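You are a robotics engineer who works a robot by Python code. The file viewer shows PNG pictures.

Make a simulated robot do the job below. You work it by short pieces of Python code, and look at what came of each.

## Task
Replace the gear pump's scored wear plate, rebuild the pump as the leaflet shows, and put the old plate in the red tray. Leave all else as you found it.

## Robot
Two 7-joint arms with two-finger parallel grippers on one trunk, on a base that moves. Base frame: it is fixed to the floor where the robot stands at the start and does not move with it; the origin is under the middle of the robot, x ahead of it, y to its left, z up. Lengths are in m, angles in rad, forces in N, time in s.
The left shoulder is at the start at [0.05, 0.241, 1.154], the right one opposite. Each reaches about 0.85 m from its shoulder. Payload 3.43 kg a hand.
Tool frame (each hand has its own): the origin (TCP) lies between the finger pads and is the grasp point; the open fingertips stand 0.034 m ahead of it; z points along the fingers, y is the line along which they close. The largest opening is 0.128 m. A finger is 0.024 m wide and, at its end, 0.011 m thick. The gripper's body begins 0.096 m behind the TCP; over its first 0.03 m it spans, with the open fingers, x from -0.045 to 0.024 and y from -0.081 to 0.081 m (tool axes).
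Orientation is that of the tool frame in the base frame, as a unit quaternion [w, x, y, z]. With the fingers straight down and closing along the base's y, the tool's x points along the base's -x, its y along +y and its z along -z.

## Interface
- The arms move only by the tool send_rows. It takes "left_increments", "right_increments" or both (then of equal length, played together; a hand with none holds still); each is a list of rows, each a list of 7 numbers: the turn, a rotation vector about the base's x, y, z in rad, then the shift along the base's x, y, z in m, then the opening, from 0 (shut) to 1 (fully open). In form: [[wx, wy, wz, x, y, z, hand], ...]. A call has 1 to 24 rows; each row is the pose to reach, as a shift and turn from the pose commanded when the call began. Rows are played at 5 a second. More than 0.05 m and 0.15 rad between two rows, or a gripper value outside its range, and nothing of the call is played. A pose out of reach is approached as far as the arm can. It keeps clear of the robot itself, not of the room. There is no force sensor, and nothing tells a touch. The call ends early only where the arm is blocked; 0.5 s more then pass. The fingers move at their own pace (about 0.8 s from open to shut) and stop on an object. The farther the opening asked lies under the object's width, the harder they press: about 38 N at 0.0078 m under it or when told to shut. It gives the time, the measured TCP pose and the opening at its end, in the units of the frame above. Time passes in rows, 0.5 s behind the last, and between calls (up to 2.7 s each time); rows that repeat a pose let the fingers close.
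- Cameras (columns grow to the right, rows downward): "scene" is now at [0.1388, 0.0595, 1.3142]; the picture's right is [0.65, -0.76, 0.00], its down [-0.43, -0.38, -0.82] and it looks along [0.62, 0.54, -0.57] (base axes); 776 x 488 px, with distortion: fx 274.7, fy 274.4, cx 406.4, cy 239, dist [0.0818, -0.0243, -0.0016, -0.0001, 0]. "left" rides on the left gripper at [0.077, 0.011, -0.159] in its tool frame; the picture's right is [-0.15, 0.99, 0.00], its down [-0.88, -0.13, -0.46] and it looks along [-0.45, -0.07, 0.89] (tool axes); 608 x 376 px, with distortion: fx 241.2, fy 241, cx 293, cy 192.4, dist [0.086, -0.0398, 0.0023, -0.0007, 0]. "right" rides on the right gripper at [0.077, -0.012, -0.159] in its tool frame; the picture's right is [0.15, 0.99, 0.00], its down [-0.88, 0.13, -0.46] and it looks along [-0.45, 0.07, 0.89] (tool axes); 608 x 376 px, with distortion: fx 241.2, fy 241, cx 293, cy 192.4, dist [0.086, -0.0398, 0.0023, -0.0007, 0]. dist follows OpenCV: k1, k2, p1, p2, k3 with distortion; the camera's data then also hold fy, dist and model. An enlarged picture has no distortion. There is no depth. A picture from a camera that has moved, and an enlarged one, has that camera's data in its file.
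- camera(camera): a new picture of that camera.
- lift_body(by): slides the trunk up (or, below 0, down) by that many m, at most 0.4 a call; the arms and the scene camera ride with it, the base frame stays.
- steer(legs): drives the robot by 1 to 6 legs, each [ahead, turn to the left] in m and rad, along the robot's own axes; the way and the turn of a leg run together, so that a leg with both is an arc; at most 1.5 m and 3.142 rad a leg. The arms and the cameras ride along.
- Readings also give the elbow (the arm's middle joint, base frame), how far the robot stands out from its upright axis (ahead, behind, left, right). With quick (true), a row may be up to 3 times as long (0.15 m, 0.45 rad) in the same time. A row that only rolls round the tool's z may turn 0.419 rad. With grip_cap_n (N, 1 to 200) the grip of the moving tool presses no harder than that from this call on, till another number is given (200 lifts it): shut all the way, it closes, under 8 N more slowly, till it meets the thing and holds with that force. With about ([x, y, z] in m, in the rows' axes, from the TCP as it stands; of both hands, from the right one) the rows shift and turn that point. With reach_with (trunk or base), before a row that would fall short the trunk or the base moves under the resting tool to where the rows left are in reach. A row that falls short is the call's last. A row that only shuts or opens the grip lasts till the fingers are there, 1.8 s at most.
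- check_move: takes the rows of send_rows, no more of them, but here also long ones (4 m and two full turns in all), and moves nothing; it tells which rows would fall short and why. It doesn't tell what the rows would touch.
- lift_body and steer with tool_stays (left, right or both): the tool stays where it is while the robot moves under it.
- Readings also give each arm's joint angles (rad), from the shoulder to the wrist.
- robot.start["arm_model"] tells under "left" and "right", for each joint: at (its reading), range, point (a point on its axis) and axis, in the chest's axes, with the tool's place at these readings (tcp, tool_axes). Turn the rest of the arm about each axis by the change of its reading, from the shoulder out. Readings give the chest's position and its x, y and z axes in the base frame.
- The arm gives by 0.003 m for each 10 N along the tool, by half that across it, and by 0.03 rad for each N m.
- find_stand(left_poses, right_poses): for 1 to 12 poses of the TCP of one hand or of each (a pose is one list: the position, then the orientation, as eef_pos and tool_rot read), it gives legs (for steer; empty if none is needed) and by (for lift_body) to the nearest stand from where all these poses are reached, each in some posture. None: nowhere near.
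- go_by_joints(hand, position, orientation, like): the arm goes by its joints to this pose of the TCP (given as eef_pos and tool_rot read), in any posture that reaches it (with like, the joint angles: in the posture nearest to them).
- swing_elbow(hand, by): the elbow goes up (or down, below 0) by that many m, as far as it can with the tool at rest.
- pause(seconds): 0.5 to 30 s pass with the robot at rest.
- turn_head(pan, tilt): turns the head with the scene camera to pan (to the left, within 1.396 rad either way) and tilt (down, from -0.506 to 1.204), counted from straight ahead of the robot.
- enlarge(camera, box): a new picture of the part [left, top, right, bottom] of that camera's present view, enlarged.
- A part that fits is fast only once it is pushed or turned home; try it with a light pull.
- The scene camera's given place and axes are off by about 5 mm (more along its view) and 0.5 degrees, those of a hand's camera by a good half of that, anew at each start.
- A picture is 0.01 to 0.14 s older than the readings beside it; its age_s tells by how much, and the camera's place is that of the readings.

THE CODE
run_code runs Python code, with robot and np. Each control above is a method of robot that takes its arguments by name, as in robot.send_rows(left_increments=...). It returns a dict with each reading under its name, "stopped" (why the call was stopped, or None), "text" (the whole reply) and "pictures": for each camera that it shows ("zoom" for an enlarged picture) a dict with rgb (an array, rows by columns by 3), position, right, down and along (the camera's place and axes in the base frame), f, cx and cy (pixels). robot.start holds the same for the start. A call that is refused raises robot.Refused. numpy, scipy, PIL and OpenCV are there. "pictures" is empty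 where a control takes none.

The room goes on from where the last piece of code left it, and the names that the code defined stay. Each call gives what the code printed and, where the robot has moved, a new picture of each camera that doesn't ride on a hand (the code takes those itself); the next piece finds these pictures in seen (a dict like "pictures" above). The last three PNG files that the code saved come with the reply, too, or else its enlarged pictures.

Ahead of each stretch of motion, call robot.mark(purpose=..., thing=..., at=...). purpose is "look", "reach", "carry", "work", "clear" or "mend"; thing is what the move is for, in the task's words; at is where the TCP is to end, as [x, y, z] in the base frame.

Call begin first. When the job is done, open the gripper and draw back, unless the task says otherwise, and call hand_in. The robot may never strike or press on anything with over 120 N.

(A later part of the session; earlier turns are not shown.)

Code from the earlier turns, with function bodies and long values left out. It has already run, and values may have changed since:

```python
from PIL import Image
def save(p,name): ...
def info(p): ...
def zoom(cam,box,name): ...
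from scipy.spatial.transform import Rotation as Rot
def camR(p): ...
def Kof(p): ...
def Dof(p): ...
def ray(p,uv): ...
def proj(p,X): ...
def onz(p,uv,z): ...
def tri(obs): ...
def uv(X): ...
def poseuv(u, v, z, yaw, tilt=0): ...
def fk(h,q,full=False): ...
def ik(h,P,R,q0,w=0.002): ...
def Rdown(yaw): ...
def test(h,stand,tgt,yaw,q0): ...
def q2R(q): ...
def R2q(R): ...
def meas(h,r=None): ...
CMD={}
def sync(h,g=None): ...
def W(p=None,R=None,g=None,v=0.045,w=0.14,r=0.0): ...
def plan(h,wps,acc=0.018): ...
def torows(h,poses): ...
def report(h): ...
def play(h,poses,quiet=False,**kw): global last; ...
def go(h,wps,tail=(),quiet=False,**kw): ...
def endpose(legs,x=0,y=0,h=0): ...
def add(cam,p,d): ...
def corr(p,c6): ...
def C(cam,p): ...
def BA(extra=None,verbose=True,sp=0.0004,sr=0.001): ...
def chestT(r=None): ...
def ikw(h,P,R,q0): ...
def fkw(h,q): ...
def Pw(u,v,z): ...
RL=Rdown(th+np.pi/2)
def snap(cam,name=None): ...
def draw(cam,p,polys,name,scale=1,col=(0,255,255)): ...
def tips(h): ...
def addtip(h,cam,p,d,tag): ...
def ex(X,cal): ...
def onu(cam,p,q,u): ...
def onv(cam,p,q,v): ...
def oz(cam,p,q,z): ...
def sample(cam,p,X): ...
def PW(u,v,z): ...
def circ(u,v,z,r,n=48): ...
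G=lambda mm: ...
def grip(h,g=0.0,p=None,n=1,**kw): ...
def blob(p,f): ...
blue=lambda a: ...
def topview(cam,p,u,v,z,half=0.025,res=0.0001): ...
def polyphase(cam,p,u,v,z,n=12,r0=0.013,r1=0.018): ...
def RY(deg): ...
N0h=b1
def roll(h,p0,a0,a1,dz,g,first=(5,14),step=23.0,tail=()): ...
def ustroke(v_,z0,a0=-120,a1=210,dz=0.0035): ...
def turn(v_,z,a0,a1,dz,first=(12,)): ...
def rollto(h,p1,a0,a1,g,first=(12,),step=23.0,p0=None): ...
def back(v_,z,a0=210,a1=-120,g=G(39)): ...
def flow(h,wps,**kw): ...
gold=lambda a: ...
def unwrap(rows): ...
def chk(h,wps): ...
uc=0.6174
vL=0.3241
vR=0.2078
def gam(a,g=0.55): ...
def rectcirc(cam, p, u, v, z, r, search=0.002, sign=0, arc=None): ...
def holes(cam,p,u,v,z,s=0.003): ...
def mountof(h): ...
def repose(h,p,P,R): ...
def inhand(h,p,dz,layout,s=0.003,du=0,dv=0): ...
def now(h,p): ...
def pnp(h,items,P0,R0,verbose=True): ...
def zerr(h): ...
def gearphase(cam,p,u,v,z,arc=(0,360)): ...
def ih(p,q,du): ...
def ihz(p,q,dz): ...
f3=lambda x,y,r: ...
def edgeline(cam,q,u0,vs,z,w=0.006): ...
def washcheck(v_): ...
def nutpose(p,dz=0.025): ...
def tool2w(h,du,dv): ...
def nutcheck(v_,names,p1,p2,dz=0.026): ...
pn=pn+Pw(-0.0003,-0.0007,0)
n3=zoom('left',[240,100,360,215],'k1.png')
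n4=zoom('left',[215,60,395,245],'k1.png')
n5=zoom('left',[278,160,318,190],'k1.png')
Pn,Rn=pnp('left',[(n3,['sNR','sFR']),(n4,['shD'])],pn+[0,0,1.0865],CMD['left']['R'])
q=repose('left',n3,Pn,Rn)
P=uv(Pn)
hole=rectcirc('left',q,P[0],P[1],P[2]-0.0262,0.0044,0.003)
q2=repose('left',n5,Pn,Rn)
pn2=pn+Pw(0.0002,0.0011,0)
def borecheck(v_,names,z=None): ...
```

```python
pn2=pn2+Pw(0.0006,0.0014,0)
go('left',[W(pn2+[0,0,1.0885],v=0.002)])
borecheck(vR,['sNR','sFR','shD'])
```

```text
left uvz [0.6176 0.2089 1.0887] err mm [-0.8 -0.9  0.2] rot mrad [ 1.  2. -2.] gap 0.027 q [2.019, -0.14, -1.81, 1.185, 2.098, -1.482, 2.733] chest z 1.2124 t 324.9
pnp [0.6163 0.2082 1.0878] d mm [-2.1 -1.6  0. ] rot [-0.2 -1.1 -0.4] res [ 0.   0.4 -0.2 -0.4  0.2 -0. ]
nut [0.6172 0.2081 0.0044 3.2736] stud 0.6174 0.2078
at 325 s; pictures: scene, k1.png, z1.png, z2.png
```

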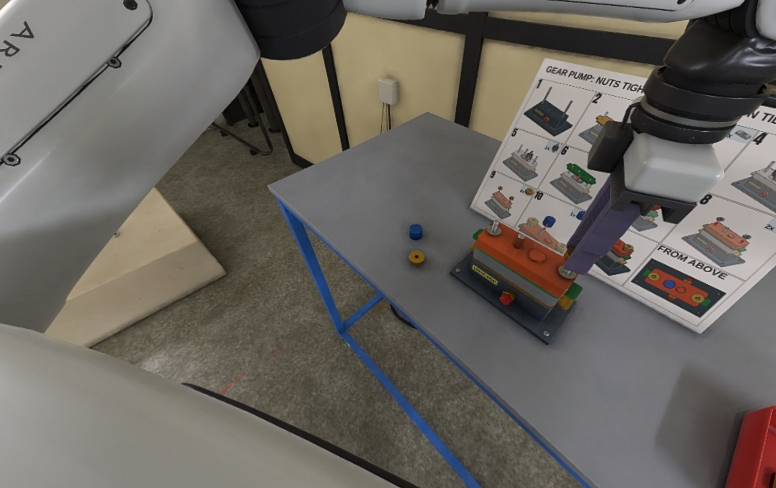

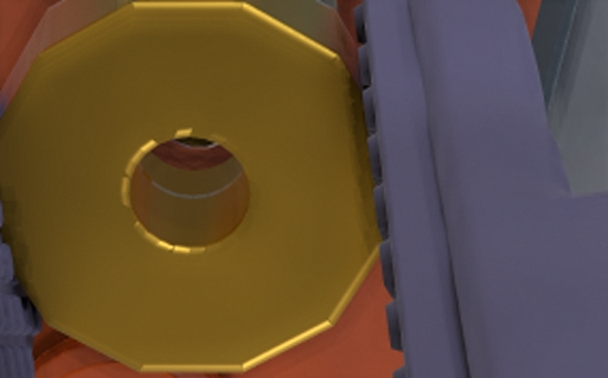

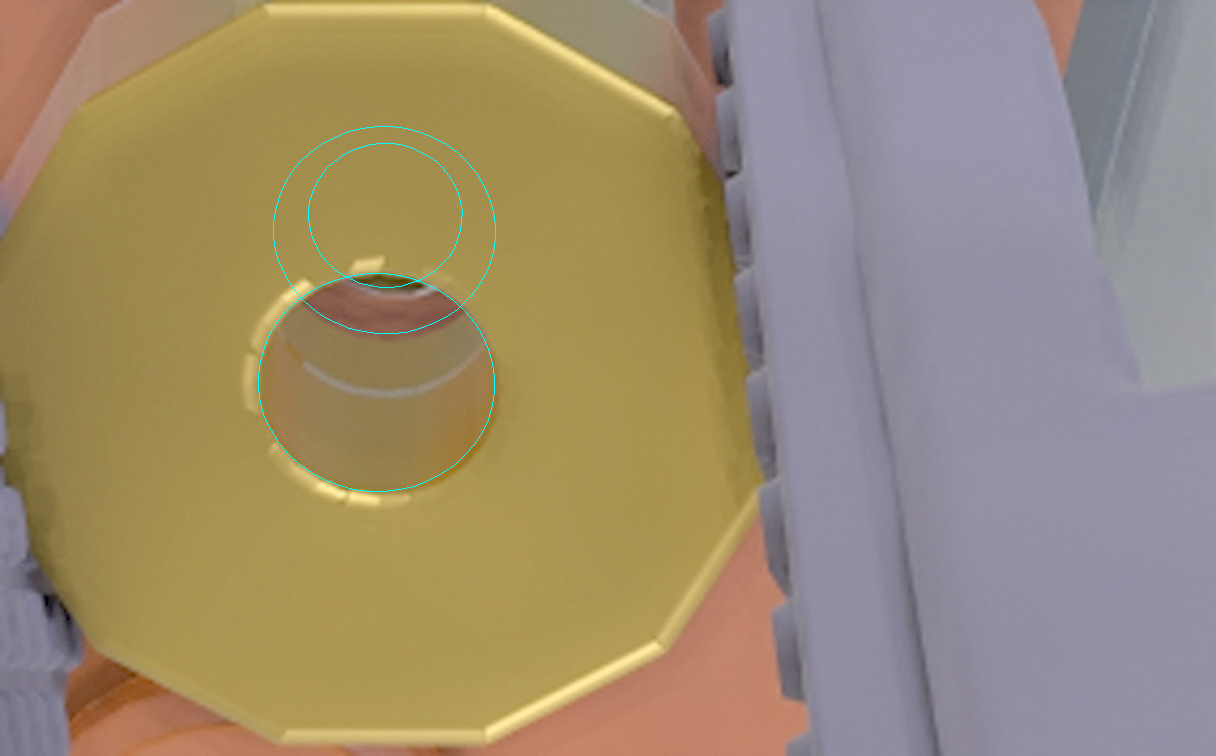

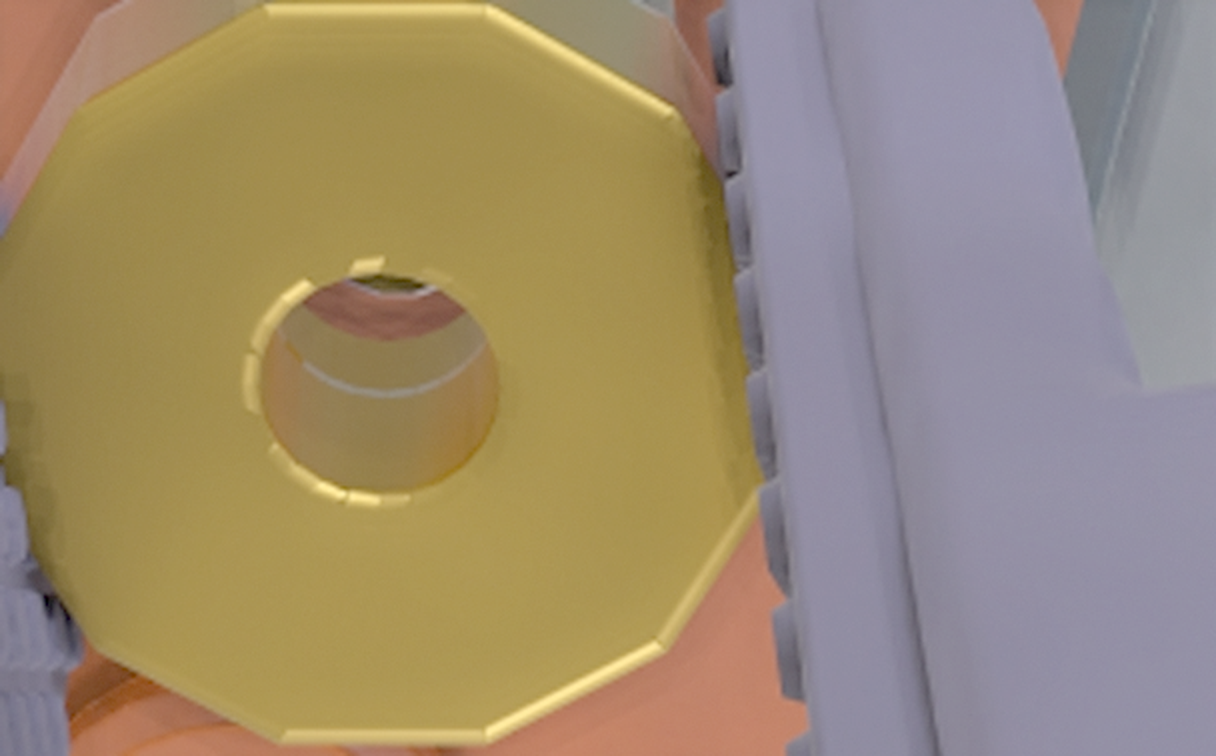

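```python
robot.mark(purpose='carry',thing='the right nut, onto its stud',at=Pw(uc,vR,1.072).tolist())
go('left',[W(pn2+[0,0,1.082],v=0.003)])
n5=zoom('left',[278,160,318,190],'z1.png')
if zerr('left')<0.002:
    go('left',[W(pn2+Pw(-0.0003,-0.0008,1.0715),v=0.004)])
    n5=zoom('left',[278,160,318,190],'z2.png'); n6=zoom('left',[240,140,340,240],'z3.png'); print(nutpose(n6))
```

```text
left uvz [0.6171 0.2094 1.0811] err mm [-1.3 -0.4 -0.9] rot mrad [ 1.  2. -2.] gap 0.027 q [2.009, -0.14, -1.815, 1.192, 2.089, -1.47, 2.738] chest z 1.2124 t 325.7
left uvz [0.6168 0.2084 1.0721] err mm [-1.3 -0.6  0.6] rot mrad [ 3.  0. -2.] gap 0.027 q [1.993, -0.138, -1.824, 1.206, 2.075, -1.452, 2.749] chest z 1.2125 t 326.7
[-0.0007  0.0006 22.      0.0142]
at 327 s; pictures: scene, z1.png, z2.png, z3.png
```

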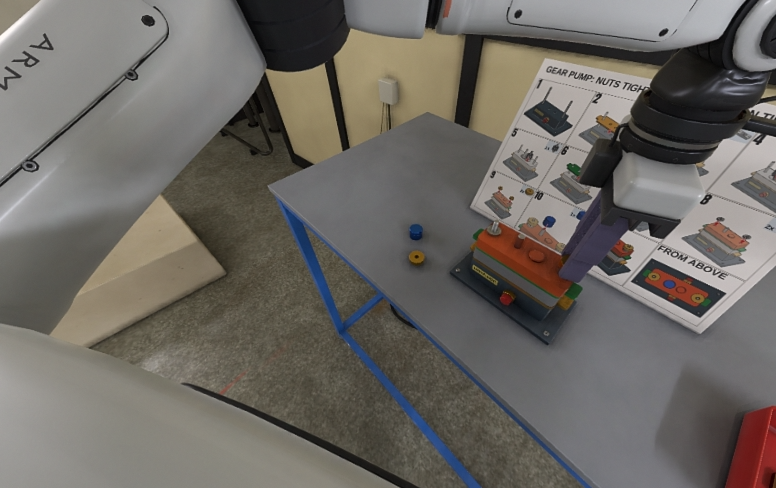

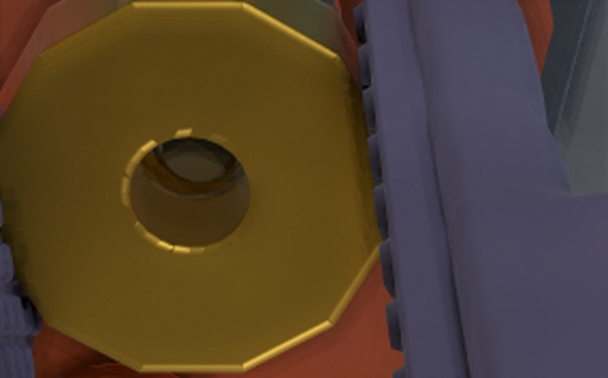

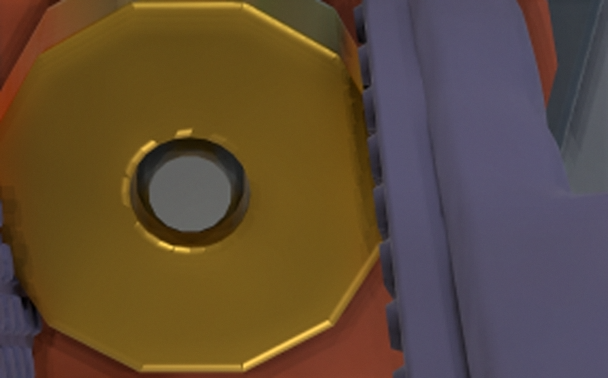

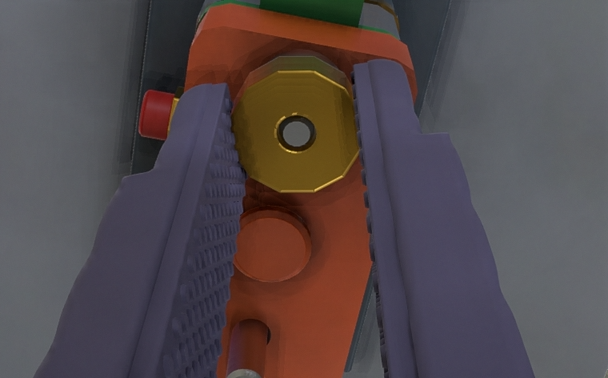

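```python
robot.mark(purpose='work',thing='screw the right nut down tight',at=Pw(uc,vR,1.066).tolist())
cR=Pw(uc+0.0007,vR+0.0005,0)
play('left',rollto('left',cR+[0,0,1.069],200,-125,0.0,first=(8,22)))
n5=zoom('left',[278,160,318,190],'z1.png'); n6=zoom('left',[240,140,340,240],'z2.png'); print(nutpose(n6))
s2=zoom('scene',[520,225,620,305],'z3.png')
```

```text
left uvz [0.6171 0.2093 1.0694] err mm [-1.   1.   0.4] rot mrad [ 2.  6. -6.] gap 0.027 q [1.74, -0.122, -1.475, 1.199, 1.702, -1.707, -2.848] chest z 1.2109 t 330.4
[-0.0007  0.0008 22.      0.0144]
at 330 s; pictures: scene, z1.png, z2.png, z3.png
```

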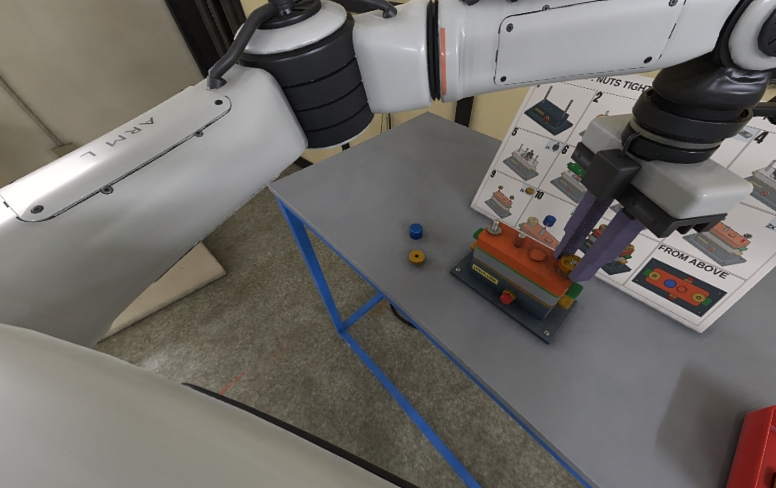

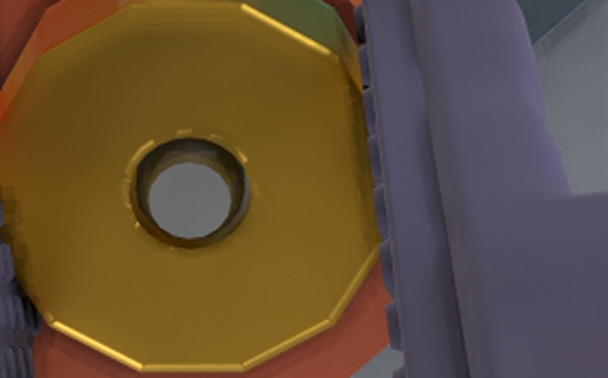

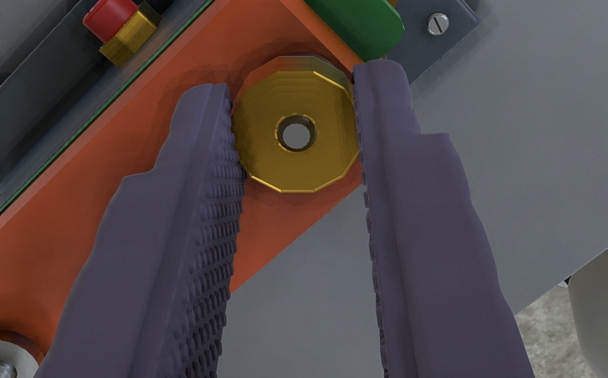

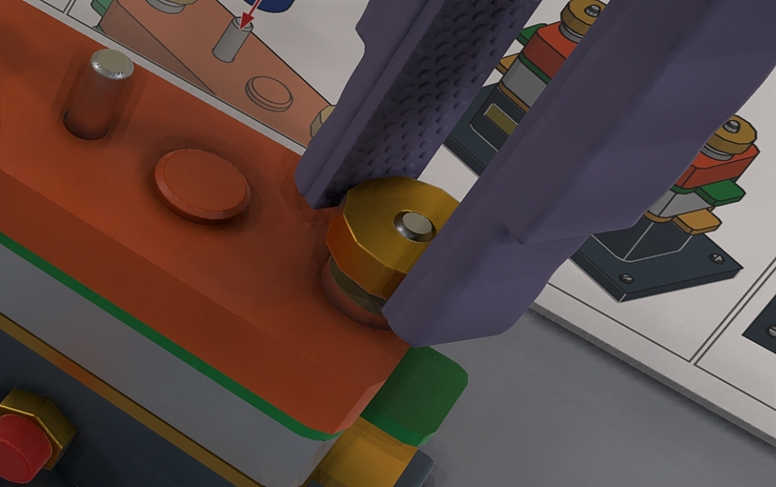

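```python
def protr(p,dz=0.026):
    q=repose('left',p,Pw(0,0,1.0),RL); c=rectcirc('left',q,0,0,1-dz,0.0147,0.003); r=polyphase('left',q,c[0],c[1],1-dz); cu_,cv2_=c[0]+r[3],c[1]+r[4]
    s=rectcirc('left',q,cu_,cv2_-0.001,1-dz,0.0031,0.0022,sign=-1)
    cam=uv(np.array(C('left',q)['position'])); h=(cv2_-s[1])/((cam[1]-s[1])/(cam[2]-(1-dz)))
    return dict(out_mm=round(h*1000,1),phase=r[1],c=(round(cu_*1000,1),round(cv2_*1000,1)),s=np.round(s*1000,1).tolist())
print('tight at start',protr(N0h,0.025)); print('now',protr(n6))
def tstroke(c,z,a0,a1,dz,first=(12,),prev=None):
    k=CMD['left']
    play('left',[(k['p'],k['R'],G(39))]+rollto('left',c+[0,0,z],prev,a0,G(39),first=(15,)),quiet=True)
    k=CMD['left']
    play('left',[(k['p'],k['R'],0.0)]+rollto('left',c+[0,0,z-dz],a0,a1,0.0,first=first))
zn=1.0705; tt={'R':325}
for k in range(3):
    tstroke(cR,zn,205,-125,0.0015,prev=-125); zn-=0.00115; tt['R']+=330
    n6=zoom('left',[240,140,340,240],'z2.png'); print(tt,protr(n6))
n5=zoom('left',[278,160,318,190],'z1.png'); s2=zoom('scene',[520,225,620,305],'z3.png')
```

```text
tight at start {'out_mm': np.float64(5.0), 'phase': np.float64(0.0), 'c': (np.float64(-0.1), np.float64(-0.3)), 's': [-0.5, -2.5, 2.9, 2430.4]}
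now {'out_mm': np.float64(1.4), 'phase': np.float64(22.0), 'c': (np.float64(-0.7), np.float64(0.4)), 's': [-0.9, -0.2, 2.9, 4722.1]}
left uvz [0.6182 0.2074 1.0684] err mm [ 0.1 -0.9 -0.6] rot mrad [-1.  3. -4.] gap 0.0286 q [1.719, -0.12, -1.468, 1.206, 1.681, -1.703, -2.843] chest z 1.2168 t 338.5
{'R': 655} {'out_mm': np.float64(2.3), 'phase': np.float64(22.0), 'c': (np.float64(-0.8), np.float64(-1.3)), 's': [-1.0, -2.3, 3.1, 4364.2]}
left uvz [0.6175 0.208  1.0676] err mm [-0.6 -0.3 -0.2] rot mrad [-1.  3. -6.] gap 0.0284 q [1.717, -0.119, -1.461, 1.208, 1.677, -1.707, -2.845] chest z 1.2141 t 346.7
{'R': 985} {'out_mm': np.float64(3.9), 'phase': np.float64(21.0), 'c': (np.float64(-0.9), np.float64(-0.9)), 's': [-1.0, -2.6, 3.1, 3450.5]}
left uvz [0.616  0.2087 1.0658] err mm [-2.1  0.4 -0.9] rot mrad [ 0.  0. -0.] gap 0.0273 q [1.724, -0.117, -1.473, 1.215, 1.686, -1.698, -2.834] chest z 1.2123 t 355.0
{'R': 1315} {'out_mm': np.float64(5.0), 'phase': np.float64(23.0), 'c': (np.float64(-0.9), np.float64(-0.4)), 's': [-1.3, -2.6, 3.1, 3391.0]}
at 355 s; pictures: scene, z2.png, z1.png, z3.png
```

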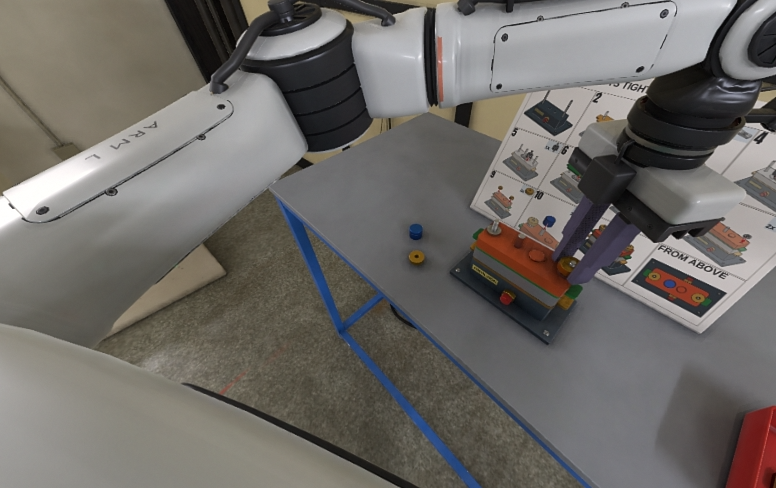

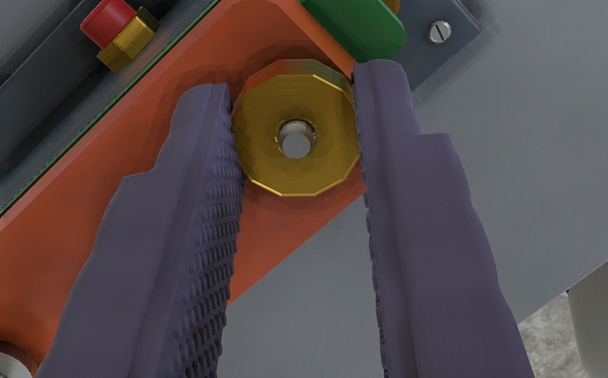

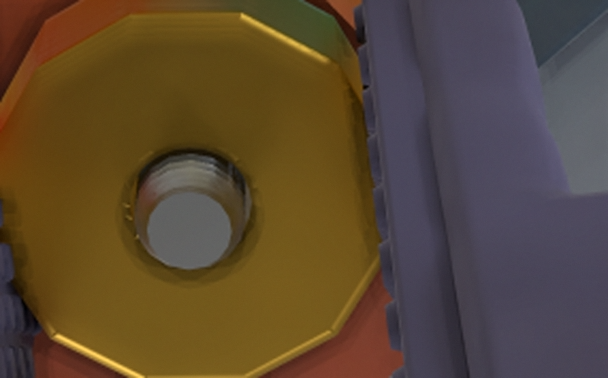

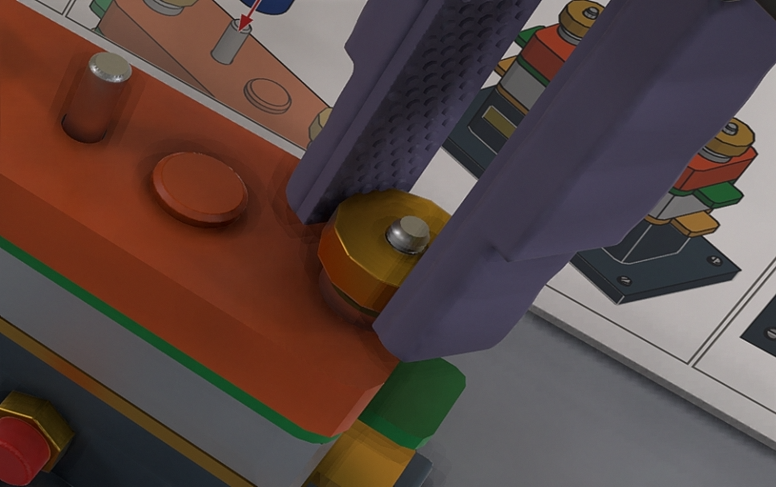

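```python
k=CMD['left']
play('left',[(k['p'],k['R'],G(39))]+rollto('left',cR+[0,0,1.066],-125,115,G(39),first=(15,))+[(cR+[0,0,1.066],RY(115),0.0)])
n6=zoom('left',[240,140,340,240],'k1.png'); ph0=protr(n6); print(ph0)
def snug(c,a,steps,ph):
    for st_ in steps:
        play('left',rollto('left',c+[0,0,1.0655],a,a-st_,0.0,first=(),step=10)); a-=st_
        n6=zoom('left',[240,140,340,240],'z2.png'); p1=protr(n6); d=(p1['phase']-ph+15)%30-15; print('yaw',a,p1,'slip',d)
        if abs(d)>3 or abs(Rot.from_matrix(meas('left')[1]@CMD['left']['R'].T).as_rotvec()[2])>0.015: break
    return a,p1
a_,p1=snug(cR,115,[40,40,40,40,40],ph0['phase'])
n5=zoom('left',[278,160,318,190],'z1.png')
```

```text
left uvz [0.6153 0.2074 1.0675] err mm [-2.8 -0.9  1.5] rot mrad [ 6.  1. -4.] gap 0.0289 q [1.862, -0.12, -1.665, 1.21, 1.883, -1.559, 1.321] chest z 1.2156 t 359.5
{'out_mm': np.float64(5.0), 'phase': np.float64(22.0), 'c': (np.float64(-0.7), np.float64(-0.5)), 's': [-1.1, -2.7, 3.1, 3732.6]}
left uvz [0.6154 0.2076 1.0673] err mm [-2.7 -0.7  1.8] rot mrad [0. 0. 6.] gap 0.0289 q [1.833, -0.115, -1.616, 1.208, 1.841, -1.593, 0.637] chest z 1.2123 t 360.7
yaw 75 {'out_mm': np.float64(4.8), 'phase': np.float64(23.0), 'c': (np.float64(-0.7), np.float64(-0.5)), 's': [-1.1, -2.6, 3.1, 4037.3]} slip 1.0
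left uvz [0.6155 0.2076 1.0671] err mm [-2.6 -0.7  1.6] rot mrad [1. 2. 2.] gap 0.0289 q [1.789, -0.117, -1.566, 1.21, 1.782, -1.63, -0.052] chest z 1.2157 t 361.8
yaw 35 {'out_mm': np.float64(5.0), 'phase': np.float64(23.0), 'c': (np.float64(-0.7), np.float64(-0.5)), 's': [-1.1, -2.7, 3.1, 3939.6]} slip 1.0
left uvz [0.6155 0.2076 1.067 ] err mm [-2.6 -0.7  1.5] rot mrad [ 1. -2.  6.] gap 0.0289 q [1.78, -0.115, -1.548, 1.21, 1.765, -1.644, -0.745] chest z 1.2131 t 363.0
yaw -5 {'out_mm': np.float64(5.3), 'phase': np.float64(22.0), 'c': (np.float64(-0.8), np.float64(-0.4)), 's': [-1.1, -2.7, 3.1, 4973.1]} slip 0.0
left uvz [0.6172 0.2081 1.0662] err mm [-0.9 -0.2  0.7] rot mrad [-3.  3.  7.] gap 0.0271 q [1.756, -0.115, -1.515, 1.206, 1.735, -1.667, -1.442] chest z 1.2128 t 364.1
yaw -45 {'out_mm': np.float64(5.5), 'phase': np.float64(8.0), 'c': (np.float64(-0.9), np.float64(-0.8)), 's': [-1.2, -3.2, 3.1, 4851.2]} slip -14.0
at 364 s; pictures: scene, k1.png, z2.png, z1.png
```

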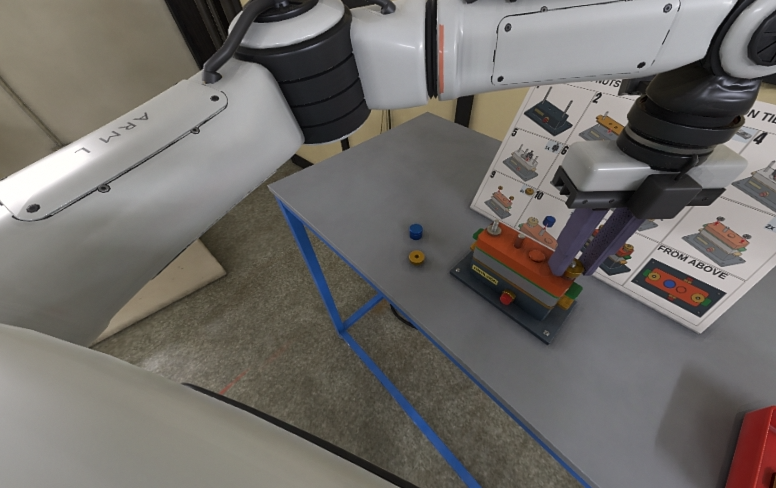

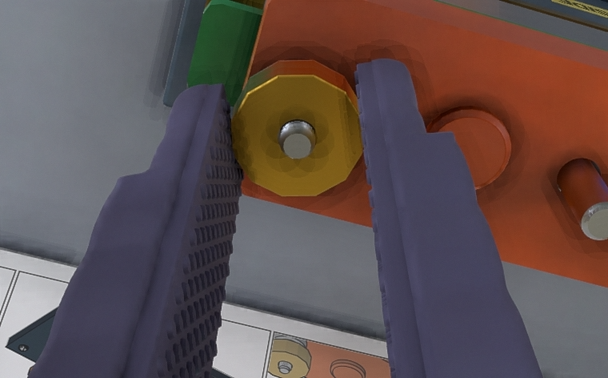

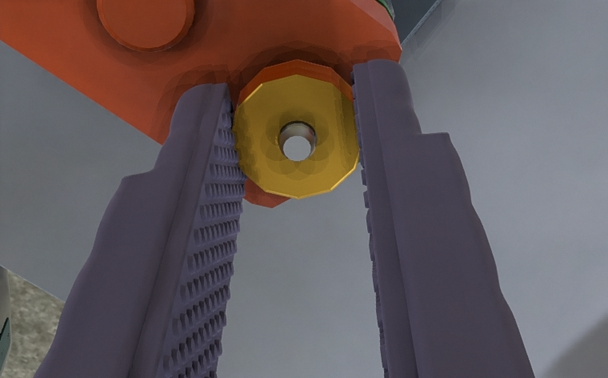

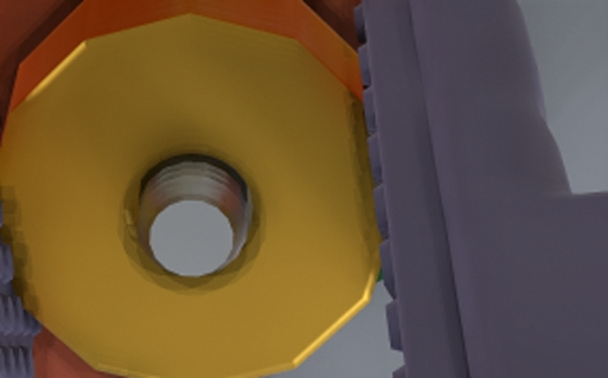

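```python
def final(c,a,ph,n=3):
    w0=(ph+a)%30
    for i in range(n):
        play('left',rollto('left',c+[0,0,1.0655],a,a-18,0.0,first=(),step=6)); a-=18
        n6=zoom('left',[240,140,340,240],'z2.png'); p1=protr(n6)
        ye=np.degrees(Rot.from_matrix(meas('left')[1]@CMD['left']['R'].T).as_rotvec()[2])
        w1=(p1['phase']+a+ye)%30; moved=(w0-w1+5)%30-5; print('yaw',a,p1,'nut moved',round(moved,1)); w0=w1
        if moved<2.5: break
    return a,p1
a_,p1=final(cR,a_,p1['phase'])
```

```text
left uvz [0.6175 0.2083 1.0661] err mm [-0.6 -0.   0.6] rot mrad [-3.  4. 18.] gap 0.0271 q [1.74, -0.117, -1.494, 1.204, 1.712, -1.682, -1.745] chest z 1.2128 t 365.1
yaw -63 {'out_mm': np.float64(5.4), 'phase': np.float64(8.0), 'c': (np.float64(-0.7), np.float64(-1.2)), 's': [-1.2, -3.6, 3.1, 4351.5]} nut moved 17.0
left uvz [0.618  0.2089 1.0664] err mm [-0.1  0.6  0.9] rot mrad [-4.  2. 19.] gap 0.0274 q [1.733, -0.115, -1.491, 1.208, 1.703, -1.681, -2.054] chest z 1.2141 t 366.2
yaw -81 {'out_mm': np.float64(5.4), 'phase': np.float64(12.0), 'c': (np.float64(-0.8), np.float64(-2.0)), 's': [-1.2, -4.4, 3.1, 4022.0]} nut moved 14.0
left uvz [0.617  0.2079 1.0673] err mm [-1.1 -0.4  1.8] rot mrad [-2.  2.  9.] gap 0.0288 q [1.719, -0.119, -1.471, 1.21, 1.682, -1.698, -2.375] chest z 1.2141 t 367.1
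yaw -99 {'out_mm': np.float64(5.2), 'phase': np.float64(1.0), 'c': (np.float64(-0.9), np.float64(-0.7)), 's': [-1.3, -3.0, 3.1, 3114.3]} nut moved -0.4
at 367 s; pictures: scene, z2.png
```

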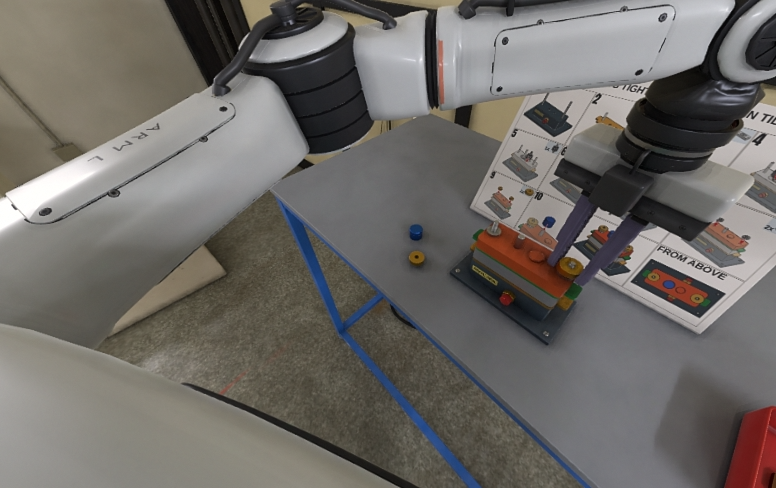

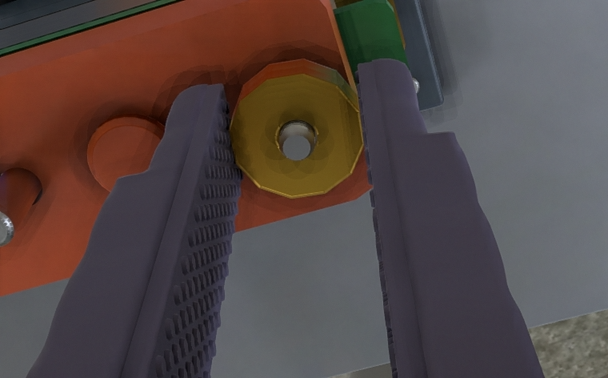

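```python
robot.mark(purpose='clear',thing='the right nut',at=Pw(uc,vR,1.11).tolist())
grip('left',G(42),quiet=True)
n6=zoom('left',[240,140,340,240],'k1.png'); print('released',protr(n6),a_)
u_,v_=0.5462,0.4256
robot.mark(purpose='reach',thing='the left nut',at=Pw(u_,v_,0.958).tolist())
wps=[W(cR+[0,0,1.11],RY(a_+25),r=0.022,v=0.03),W(Pw(u_,v_,1.10),RY(25),g=G(43),r=0.045),W(Pw(u_,v_,0.9582),RY(75),v=0.025)]
if chk('left',wps): go('left',wps)
n1=zoom('left',[240,140,340,240],'z2.png'); s2=zoom('scene',[520,225,620,305],'z3.png'); c=nutpose(n1,0.0258); print(c)
print(polyphase('scene',s2,uc,vR,1.041))
```

```text
released {'out_mm': np.float64(5.7), 'phase': np.float64(2.0), 'c': (np.float64(-1.1), np.float64(-0.9)), 's': [-1.5, -3.4, 3.1, 2783.1]} -99
23 rows every row is in reach
left uvz [0.5437 0.4256 0.9599] err mm [-2.5 -0.   1.7] rot mrad [0. 0. 4.] gap 0.0419 q [1.648, 0.567, -1.728, 1.724, 1.618, -1.447, 0.459] chest z 1.2139 t 372.9
[-0.0009 -0.0015  7.      0.0144]
[ 8.7256 24.      0.0144 -0.0006  0.0004]
at 373 s; pictures: scene, k1.png, z2.png, z3.png
```

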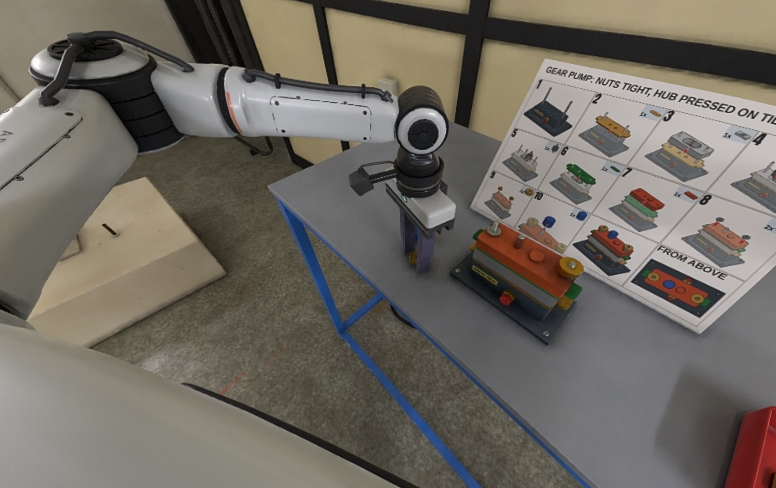

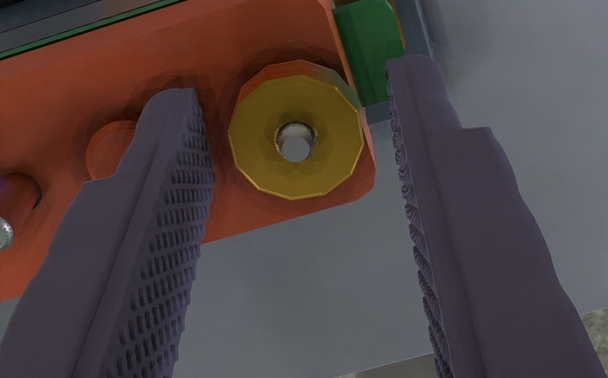

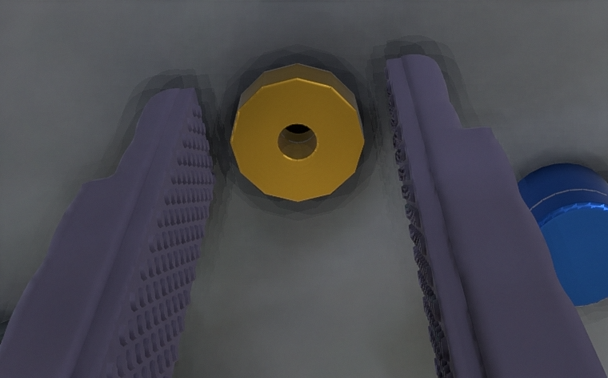

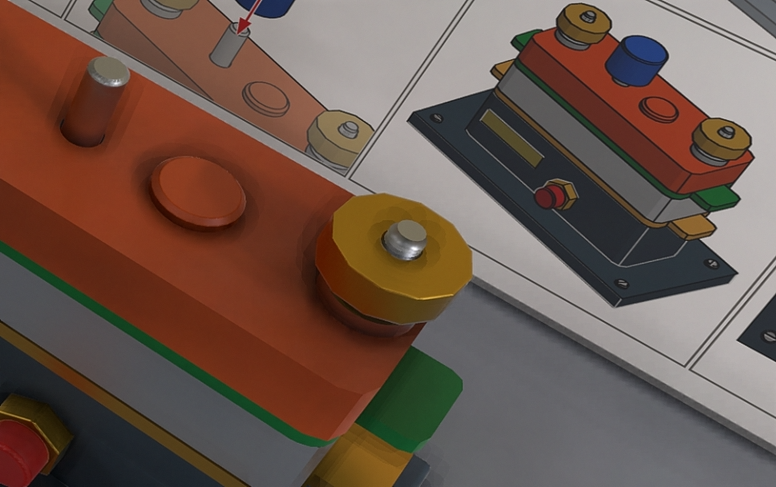

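```python
p=CMD['left']['p']+tool2w('left',-0.0002,-0.0009)
robot.mark(purpose='carry',thing='the left nut, onto its stud',at=Pw(uc,vL,1.072).tolist())
p0=CMD['left']['p']
play('left',[(p0+(p-p0)*s,RY(75+22*s),G(40)) for s in (1/3,2/3,1)]+[(p,RY(97),0.0)])
n2=zoom('left',[240,140,340,240],'k1.png'); print(nutpose(n2,0.026))
pn=Pw(uc+0.0008,vL+0.0006,0)
wps=[W(p+[0,0,0.015],v=0.012),W(p+[0,0,0.155],RY(160),r=0.04),W(pn+[0,0,1.112],RY(200),r=0.012),W(pn+[0,0,1.089],RY(210),v=0.01)]
if chk('left',wps): go('left',wps)
n4=zoom('left',[215,30,395,245],'z3.png')
n5=zoom('left',[278,160,318,190],'k1.png'); Image.fromarray(gam(n5['rgb'],0.5)).resize((1216,756),Image.LANCZOS).save('z2.png')
```

```text
left uvz [0.5453 0.4251 0.9573] err mm [-1.7 -0.1 -0.9] rot mrad [0. 0. 1.] gap 0.028 q [1.651, 0.56, -1.74, 1.716, 1.621, -1.436, 0.843] chest z 1.2142 t 374.4
[-0.0007 -0.0003 15.      0.0146]
17 rows every row is in reach
left uvz [0.6153 0.3235 1.0891] err mm [-2.9 -1.2  0.1] rot mrad [ 0. -3.  2.] gap 0.028 q [1.939, 0.154, -1.738, 1.318, 1.946, -1.559, 2.801] chest z 1.2125 t 378.2
at 378 s; pictures: scene, z3.png, k1.png, z2.png
```

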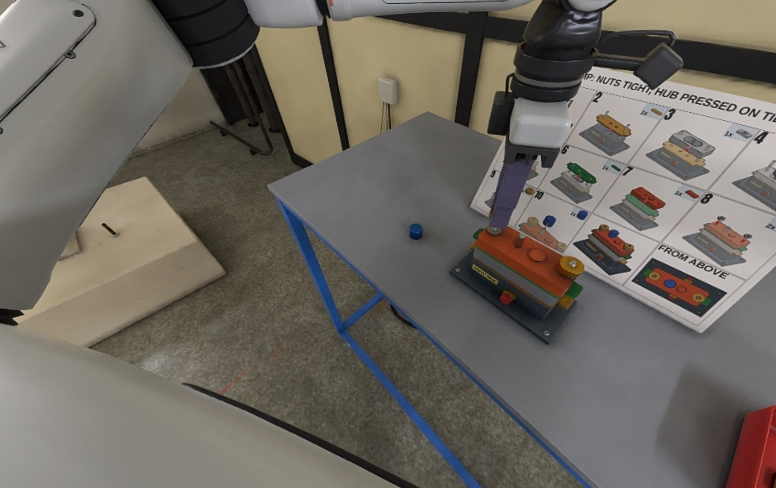

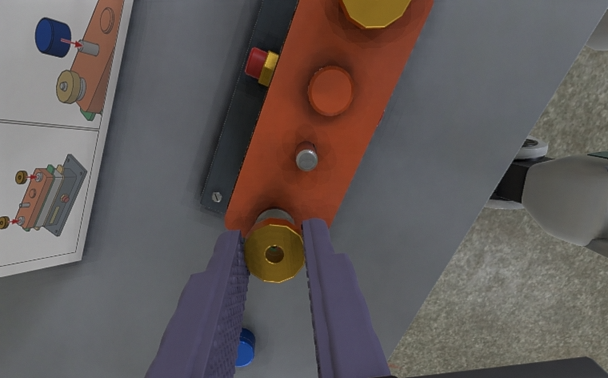

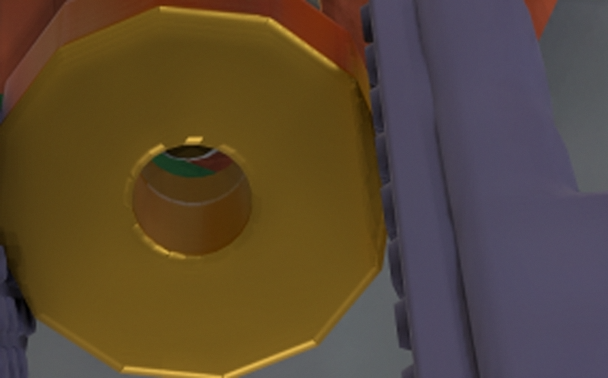

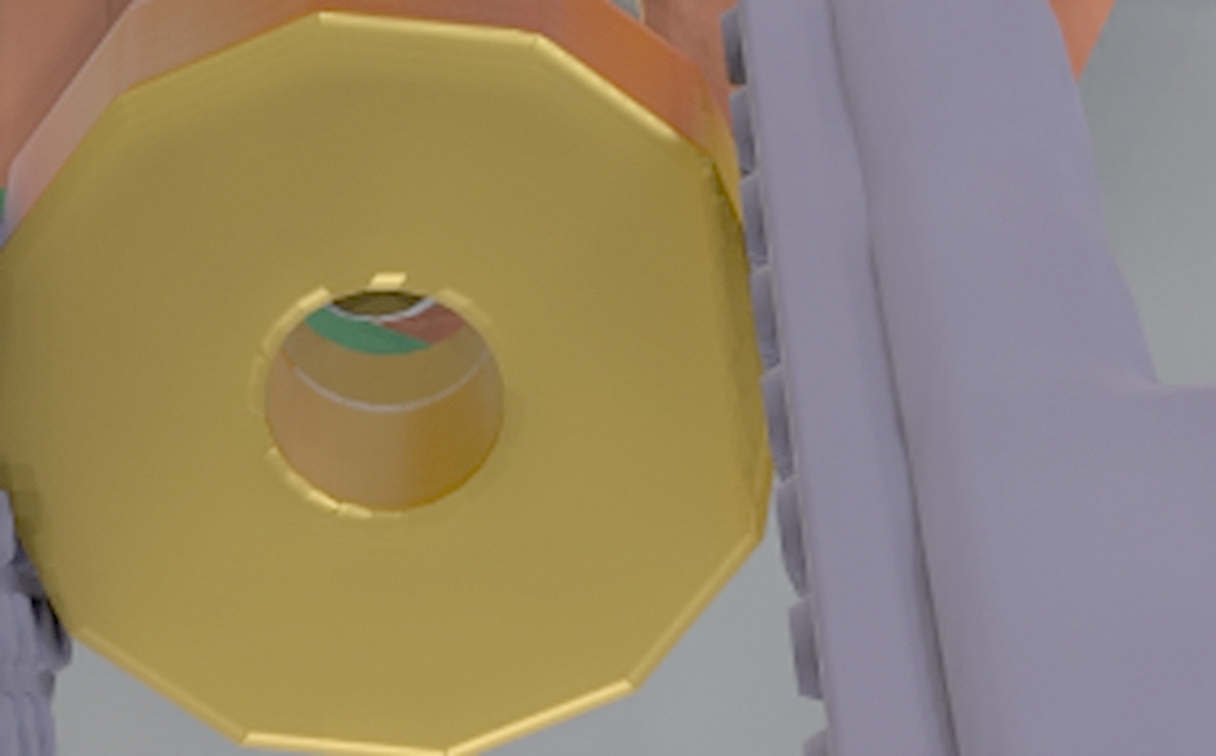

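```python
pn2=pn+Pw(0.0005,0.0006,0)
go('left',[W(pn2+[0,0,1.088],v=0.002),W(pn2+[0,0,1.082],v=0.003)])
n5=zoom('left',[278,160,318,190],'z1.png')
if zerr('left')<0.002:
    go('left',[W(pn2+[0,0,1.0715],v=0.004)])
    n5=zoom('left',[278,160,318,190],'z2.png'); n6=zoom('left',[240,140,340,240],'z3.png'); print(protr(n6))
```

```text
left uvz [0.6173 0.3239 1.0794] err mm [-1.4 -1.4 -2.6] rot mrad [ 0. -3.  0.] gap 0.0271 q [1.927, 0.154, -1.744, 1.321, 1.937, -1.548, 2.8] chest z 1.2125 t 379.0
left uvz [0.6169 0.3248 1.0705] err mm [-1.8 -0.5 -1. ] rot mrad [-1. -2.  0.] gap 0.0271 q [1.92, 0.159, -1.768, 1.335, 1.939, -1.517, 2.801] chest z 1.2132 t 379.9
{'out_mm': np.float64(0.5), 'phase': np.float64(22.0), 'c': (np.float64(-0.6), np.float64(-0.2)), 's': [-0.7, -0.4, 2.9, 5152.8]}
at 380 s; pictures: scene, z1.png, z2.png, z3.png
```

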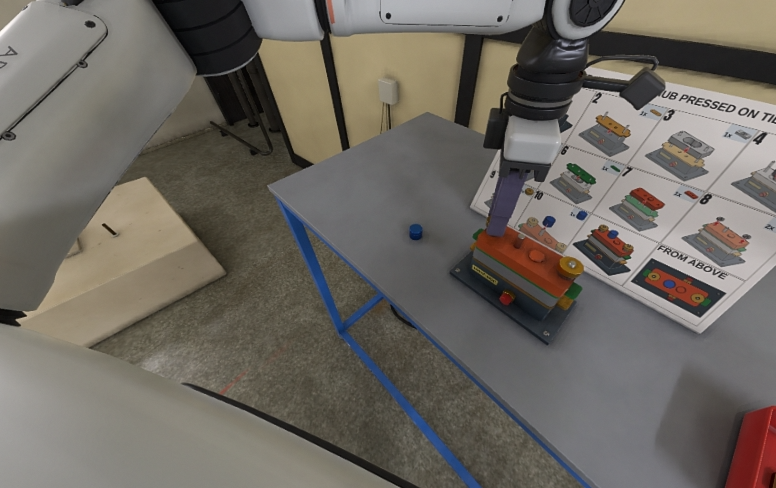

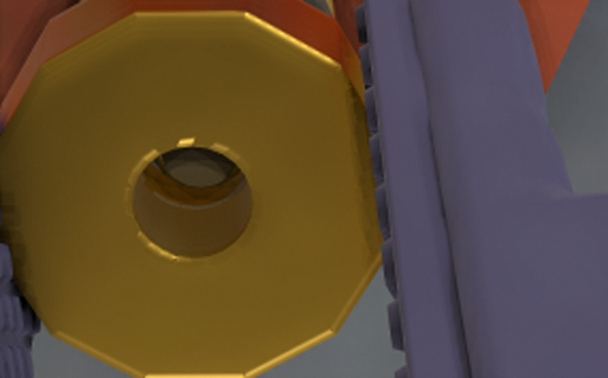

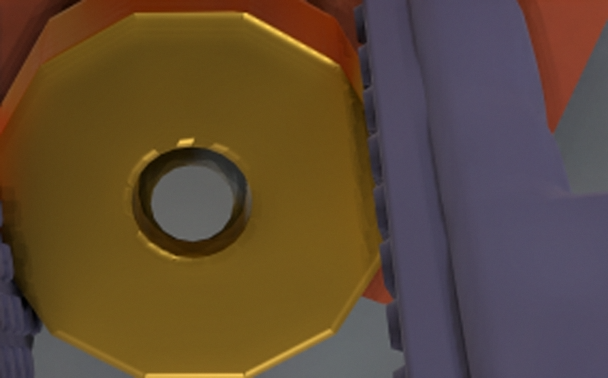

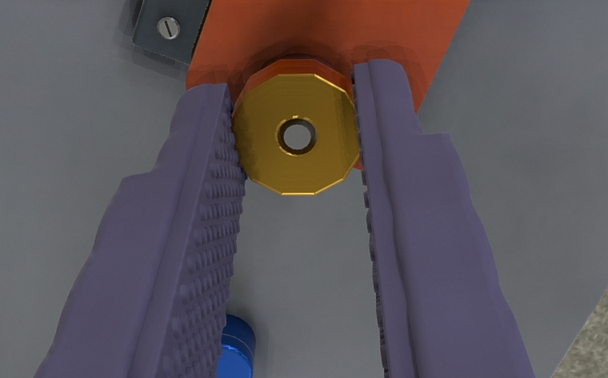

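```python
robot.mark(purpose='work',thing='screw the left nut down tight',at=Pw(uc,vL,1.066).tolist())
cL=Pw(uc+0.001,vL+0.0005,0)
play('left',rollto('left',cL+[0,0,1.069],210,-115,0.0,first=(8,22)))
n6=zoom('left',[240,140,340,240],'z2.png'); o=protr(n6); print(o); tt['L']=325
assert o['out_mm']>1.0
zn=1.0705
for k in range(3):
    tstroke(cL,zn,200,-115,0.0015,prev=-115); zn-=0.0011; tt['L']+=315
    n6=zoom('left',[240,140,340,240],'z2.png'); o=protr(n6); print(tt,o)
s2=zoom('scene',[470,205,600,310],'z3.png')
```

```text
left uvz [0.6174 0.3236 1.071 ] err mm [-1. -1.  2.] rot mrad [ 1. -3. -2.] gap 0.0268 q [1.707, 0.164, -1.459, 1.33, 1.672, -1.731, -2.826] chest z 1.2107 t 383.5
{'out_mm': np.float64(1.4), 'phase': np.float64(21.0), 'c': (np.float64(-0.8), np.float64(-0.3)), 's': [-0.8, -0.9, 2.9, 4685.2]}
left uvz [0.6164 0.3239 1.0684] err mm [-2.  -0.7 -0.6] rot mrad [ 1.  4. -6.] gap 0.0268 q [1.712, 0.159, -1.468, 1.323, 1.679, -1.73, -2.833] chest z 1.212 t 391.7
{'R': 1315, 'L': 640} {'out_mm': np.float64(2.3), 'phase': np.float64(7.0), 'c': (np.float64(-0.9), np.float64(-0.5)), 's': [-0.9, -1.5, 3.1, 3895.6]}
left uvz [0.6175 0.3234 1.0672] err mm [-0.9 -1.2 -0.7] rot mrad [ 2. -1. -0.] gap 0.0271 q [1.71, 0.162, -1.468, 1.332, 1.676, -1.724, -2.822] chest z 1.2117 t 399.9
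{'R': 1315, 'L': 955} {'out_mm': np.float64(3.4), 'phase': np.float64(22.0), 'c': (np.float64(-0.8), np.float64(-0.9)), 's': [-1.0, -2.4, 3.1, 3510.5]}
left uvz [0.617  0.3236 1.0651] err mm [-1.4 -1.  -1.7] rot mrad [-1.  4. -8.] gap 0.0271 q [1.709, 0.161, -1.47, 1.325, 1.677, -1.726, -2.833] chest z 1.2103 t 407.9
{'R': 1315, 'L': 1270} {'out_mm': np.float64(4.8), 'phase': np.float64(7.0), 'c': (np.float64(-0.9), np.float64(-0.6)), 's': [-1.2, -2.7, 3.1, 3286.1]}
at 408 s; pictures: scene, z2.png, z3.png
```

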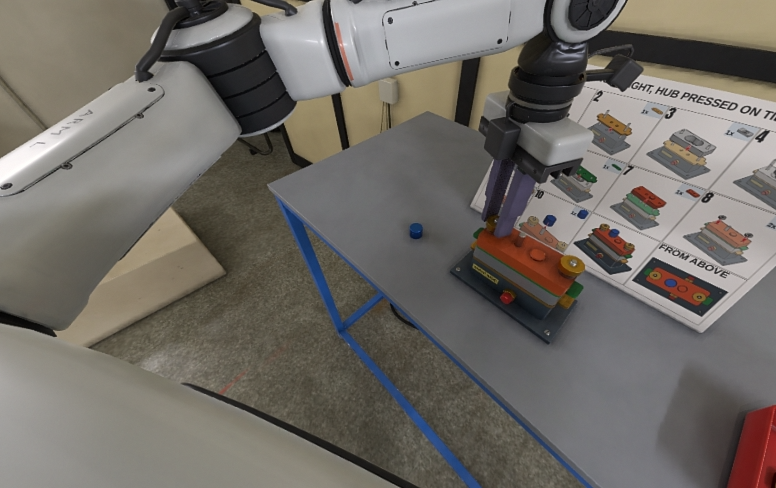

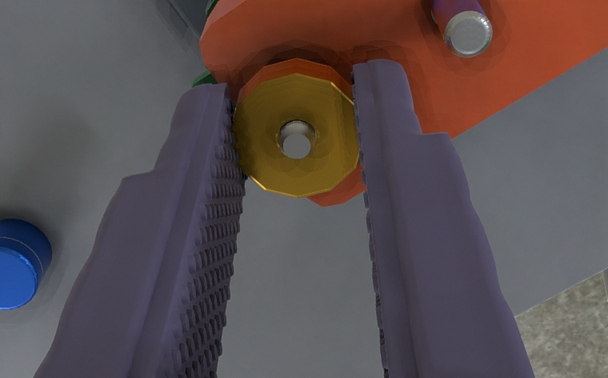

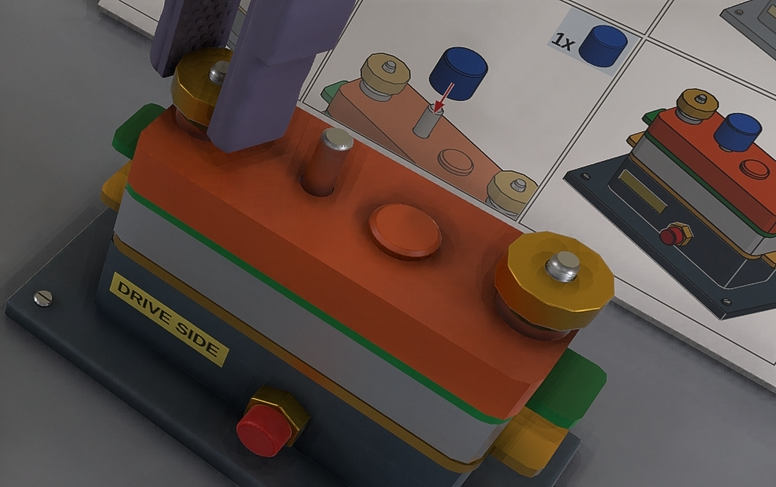

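```python
tstroke(cL,1.0665,200,35,0.001,prev=-115)
n6=zoom('left',[240,140,340,240],'z1.png'); o=protr(n6); print(o)
a_,p1=final(cL,35,o['phase'],n=7)
```

```text
left uvz [0.6182 0.3242 1.0655] err mm [-0.2 -0.4 -0. ] rot mrad [-5. -4. -0.] gap 0.0271 q [1.751, 0.173, -1.548, 1.342, 1.731, -1.658, -0.209] chest z 1.2152 t 414.7
{'out_mm': np.float64(5.2), 'phase': np.float64(22.0), 'c': (np.float64(-0.8), np.float64(-0.9)), 's': [-1.3, -3.2, 3.1, 3980.7]}
left uvz [0.6167 0.324  1.0658] err mm [-1.7 -0.6  0.3] rot mrad [-3. -3. -1.] gap 0.0271 q [1.733, 0.173, -1.524, 1.344, 1.712, -1.676, -0.52] chest z 1.2151 t 415.6
yaw 17 {'out_mm': np.float64(5.2), 'phase': np.float64(22.0), 'c': (np.float64(-0.8), np.float64(-0.9)), 's': [-1.2, -3.2, 3.1, 4697.7]} nut moved 18.1
left uvz [0.6168 0.3242 1.0658] err mm [-1.6 -0.4  0.3] rot mrad [-4. -1. 10.] gap 0.027 q [1.744, 0.171, -1.525, 1.335, 1.724, -1.677, -0.831] chest z 1.2109 t 416.5
yaw -1 {'out_mm': np.float64(5.4), 'phase': np.float64(23.0), 'c': (np.float64(-0.9), np.float64(-1.0)), 's': [-1.3, -3.4, 3.1, 5135.9]} nut moved 16.4
left uvz [0.6176 0.3244 1.065 ] err mm [-0.8 -0.2 -0.5] rot mrad [-4.  2. 15.] gap 0.027 q [1.726, 0.169, -1.503, 1.332, 1.705, -1.696, -1.136] chest z 1.211 t 417.4
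yaw -19 {'out_mm': np.float64(5.4), 'phase': np.float64(25.0), 'c': (np.float64(-0.8), np.float64(-1.4)), 's': [-1.2, -3.8, 3.1, 5145.9]} nut moved 15.7
left uvz [0.6177 0.3239 1.065 ] err mm [-0.7 -0.7 -0.5] rot mrad [ 1.  3. 13.] gap 0.0288 q [1.721, 0.162, -1.501, 1.33, 1.695, -1.7, -1.452] chest z 1.2128 t 418.3
yaw -37 {'out_mm': np.float64(5.4), 'phase': np.float64(7.0), 'c': (np.float64(-0.9), np.float64(-1.3)), 's': [-1.3, -3.7, 3.1, 5030.8]} nut moved 6.2
left uvz [0.6178 0.3239 1.0651] err mm [-0.6 -0.7 -0.4] rot mrad [0. 0. 3.] gap 0.0285 q [1.707, 0.162, -1.48, 1.332, 1.676, -1.714, -1.773] chest z 1.2128 t 419.2
yaw -55 {'out_mm': np.float64(5.2), 'phase': np.float64(25.0), 'c': (np.float64(-0.8), np.float64(-1.4)), 's': [-1.3, -3.7, 3.1, 4120.6]} nut moved 0.5
at 419 s; pictures: scene, z1.png, z2.png
```

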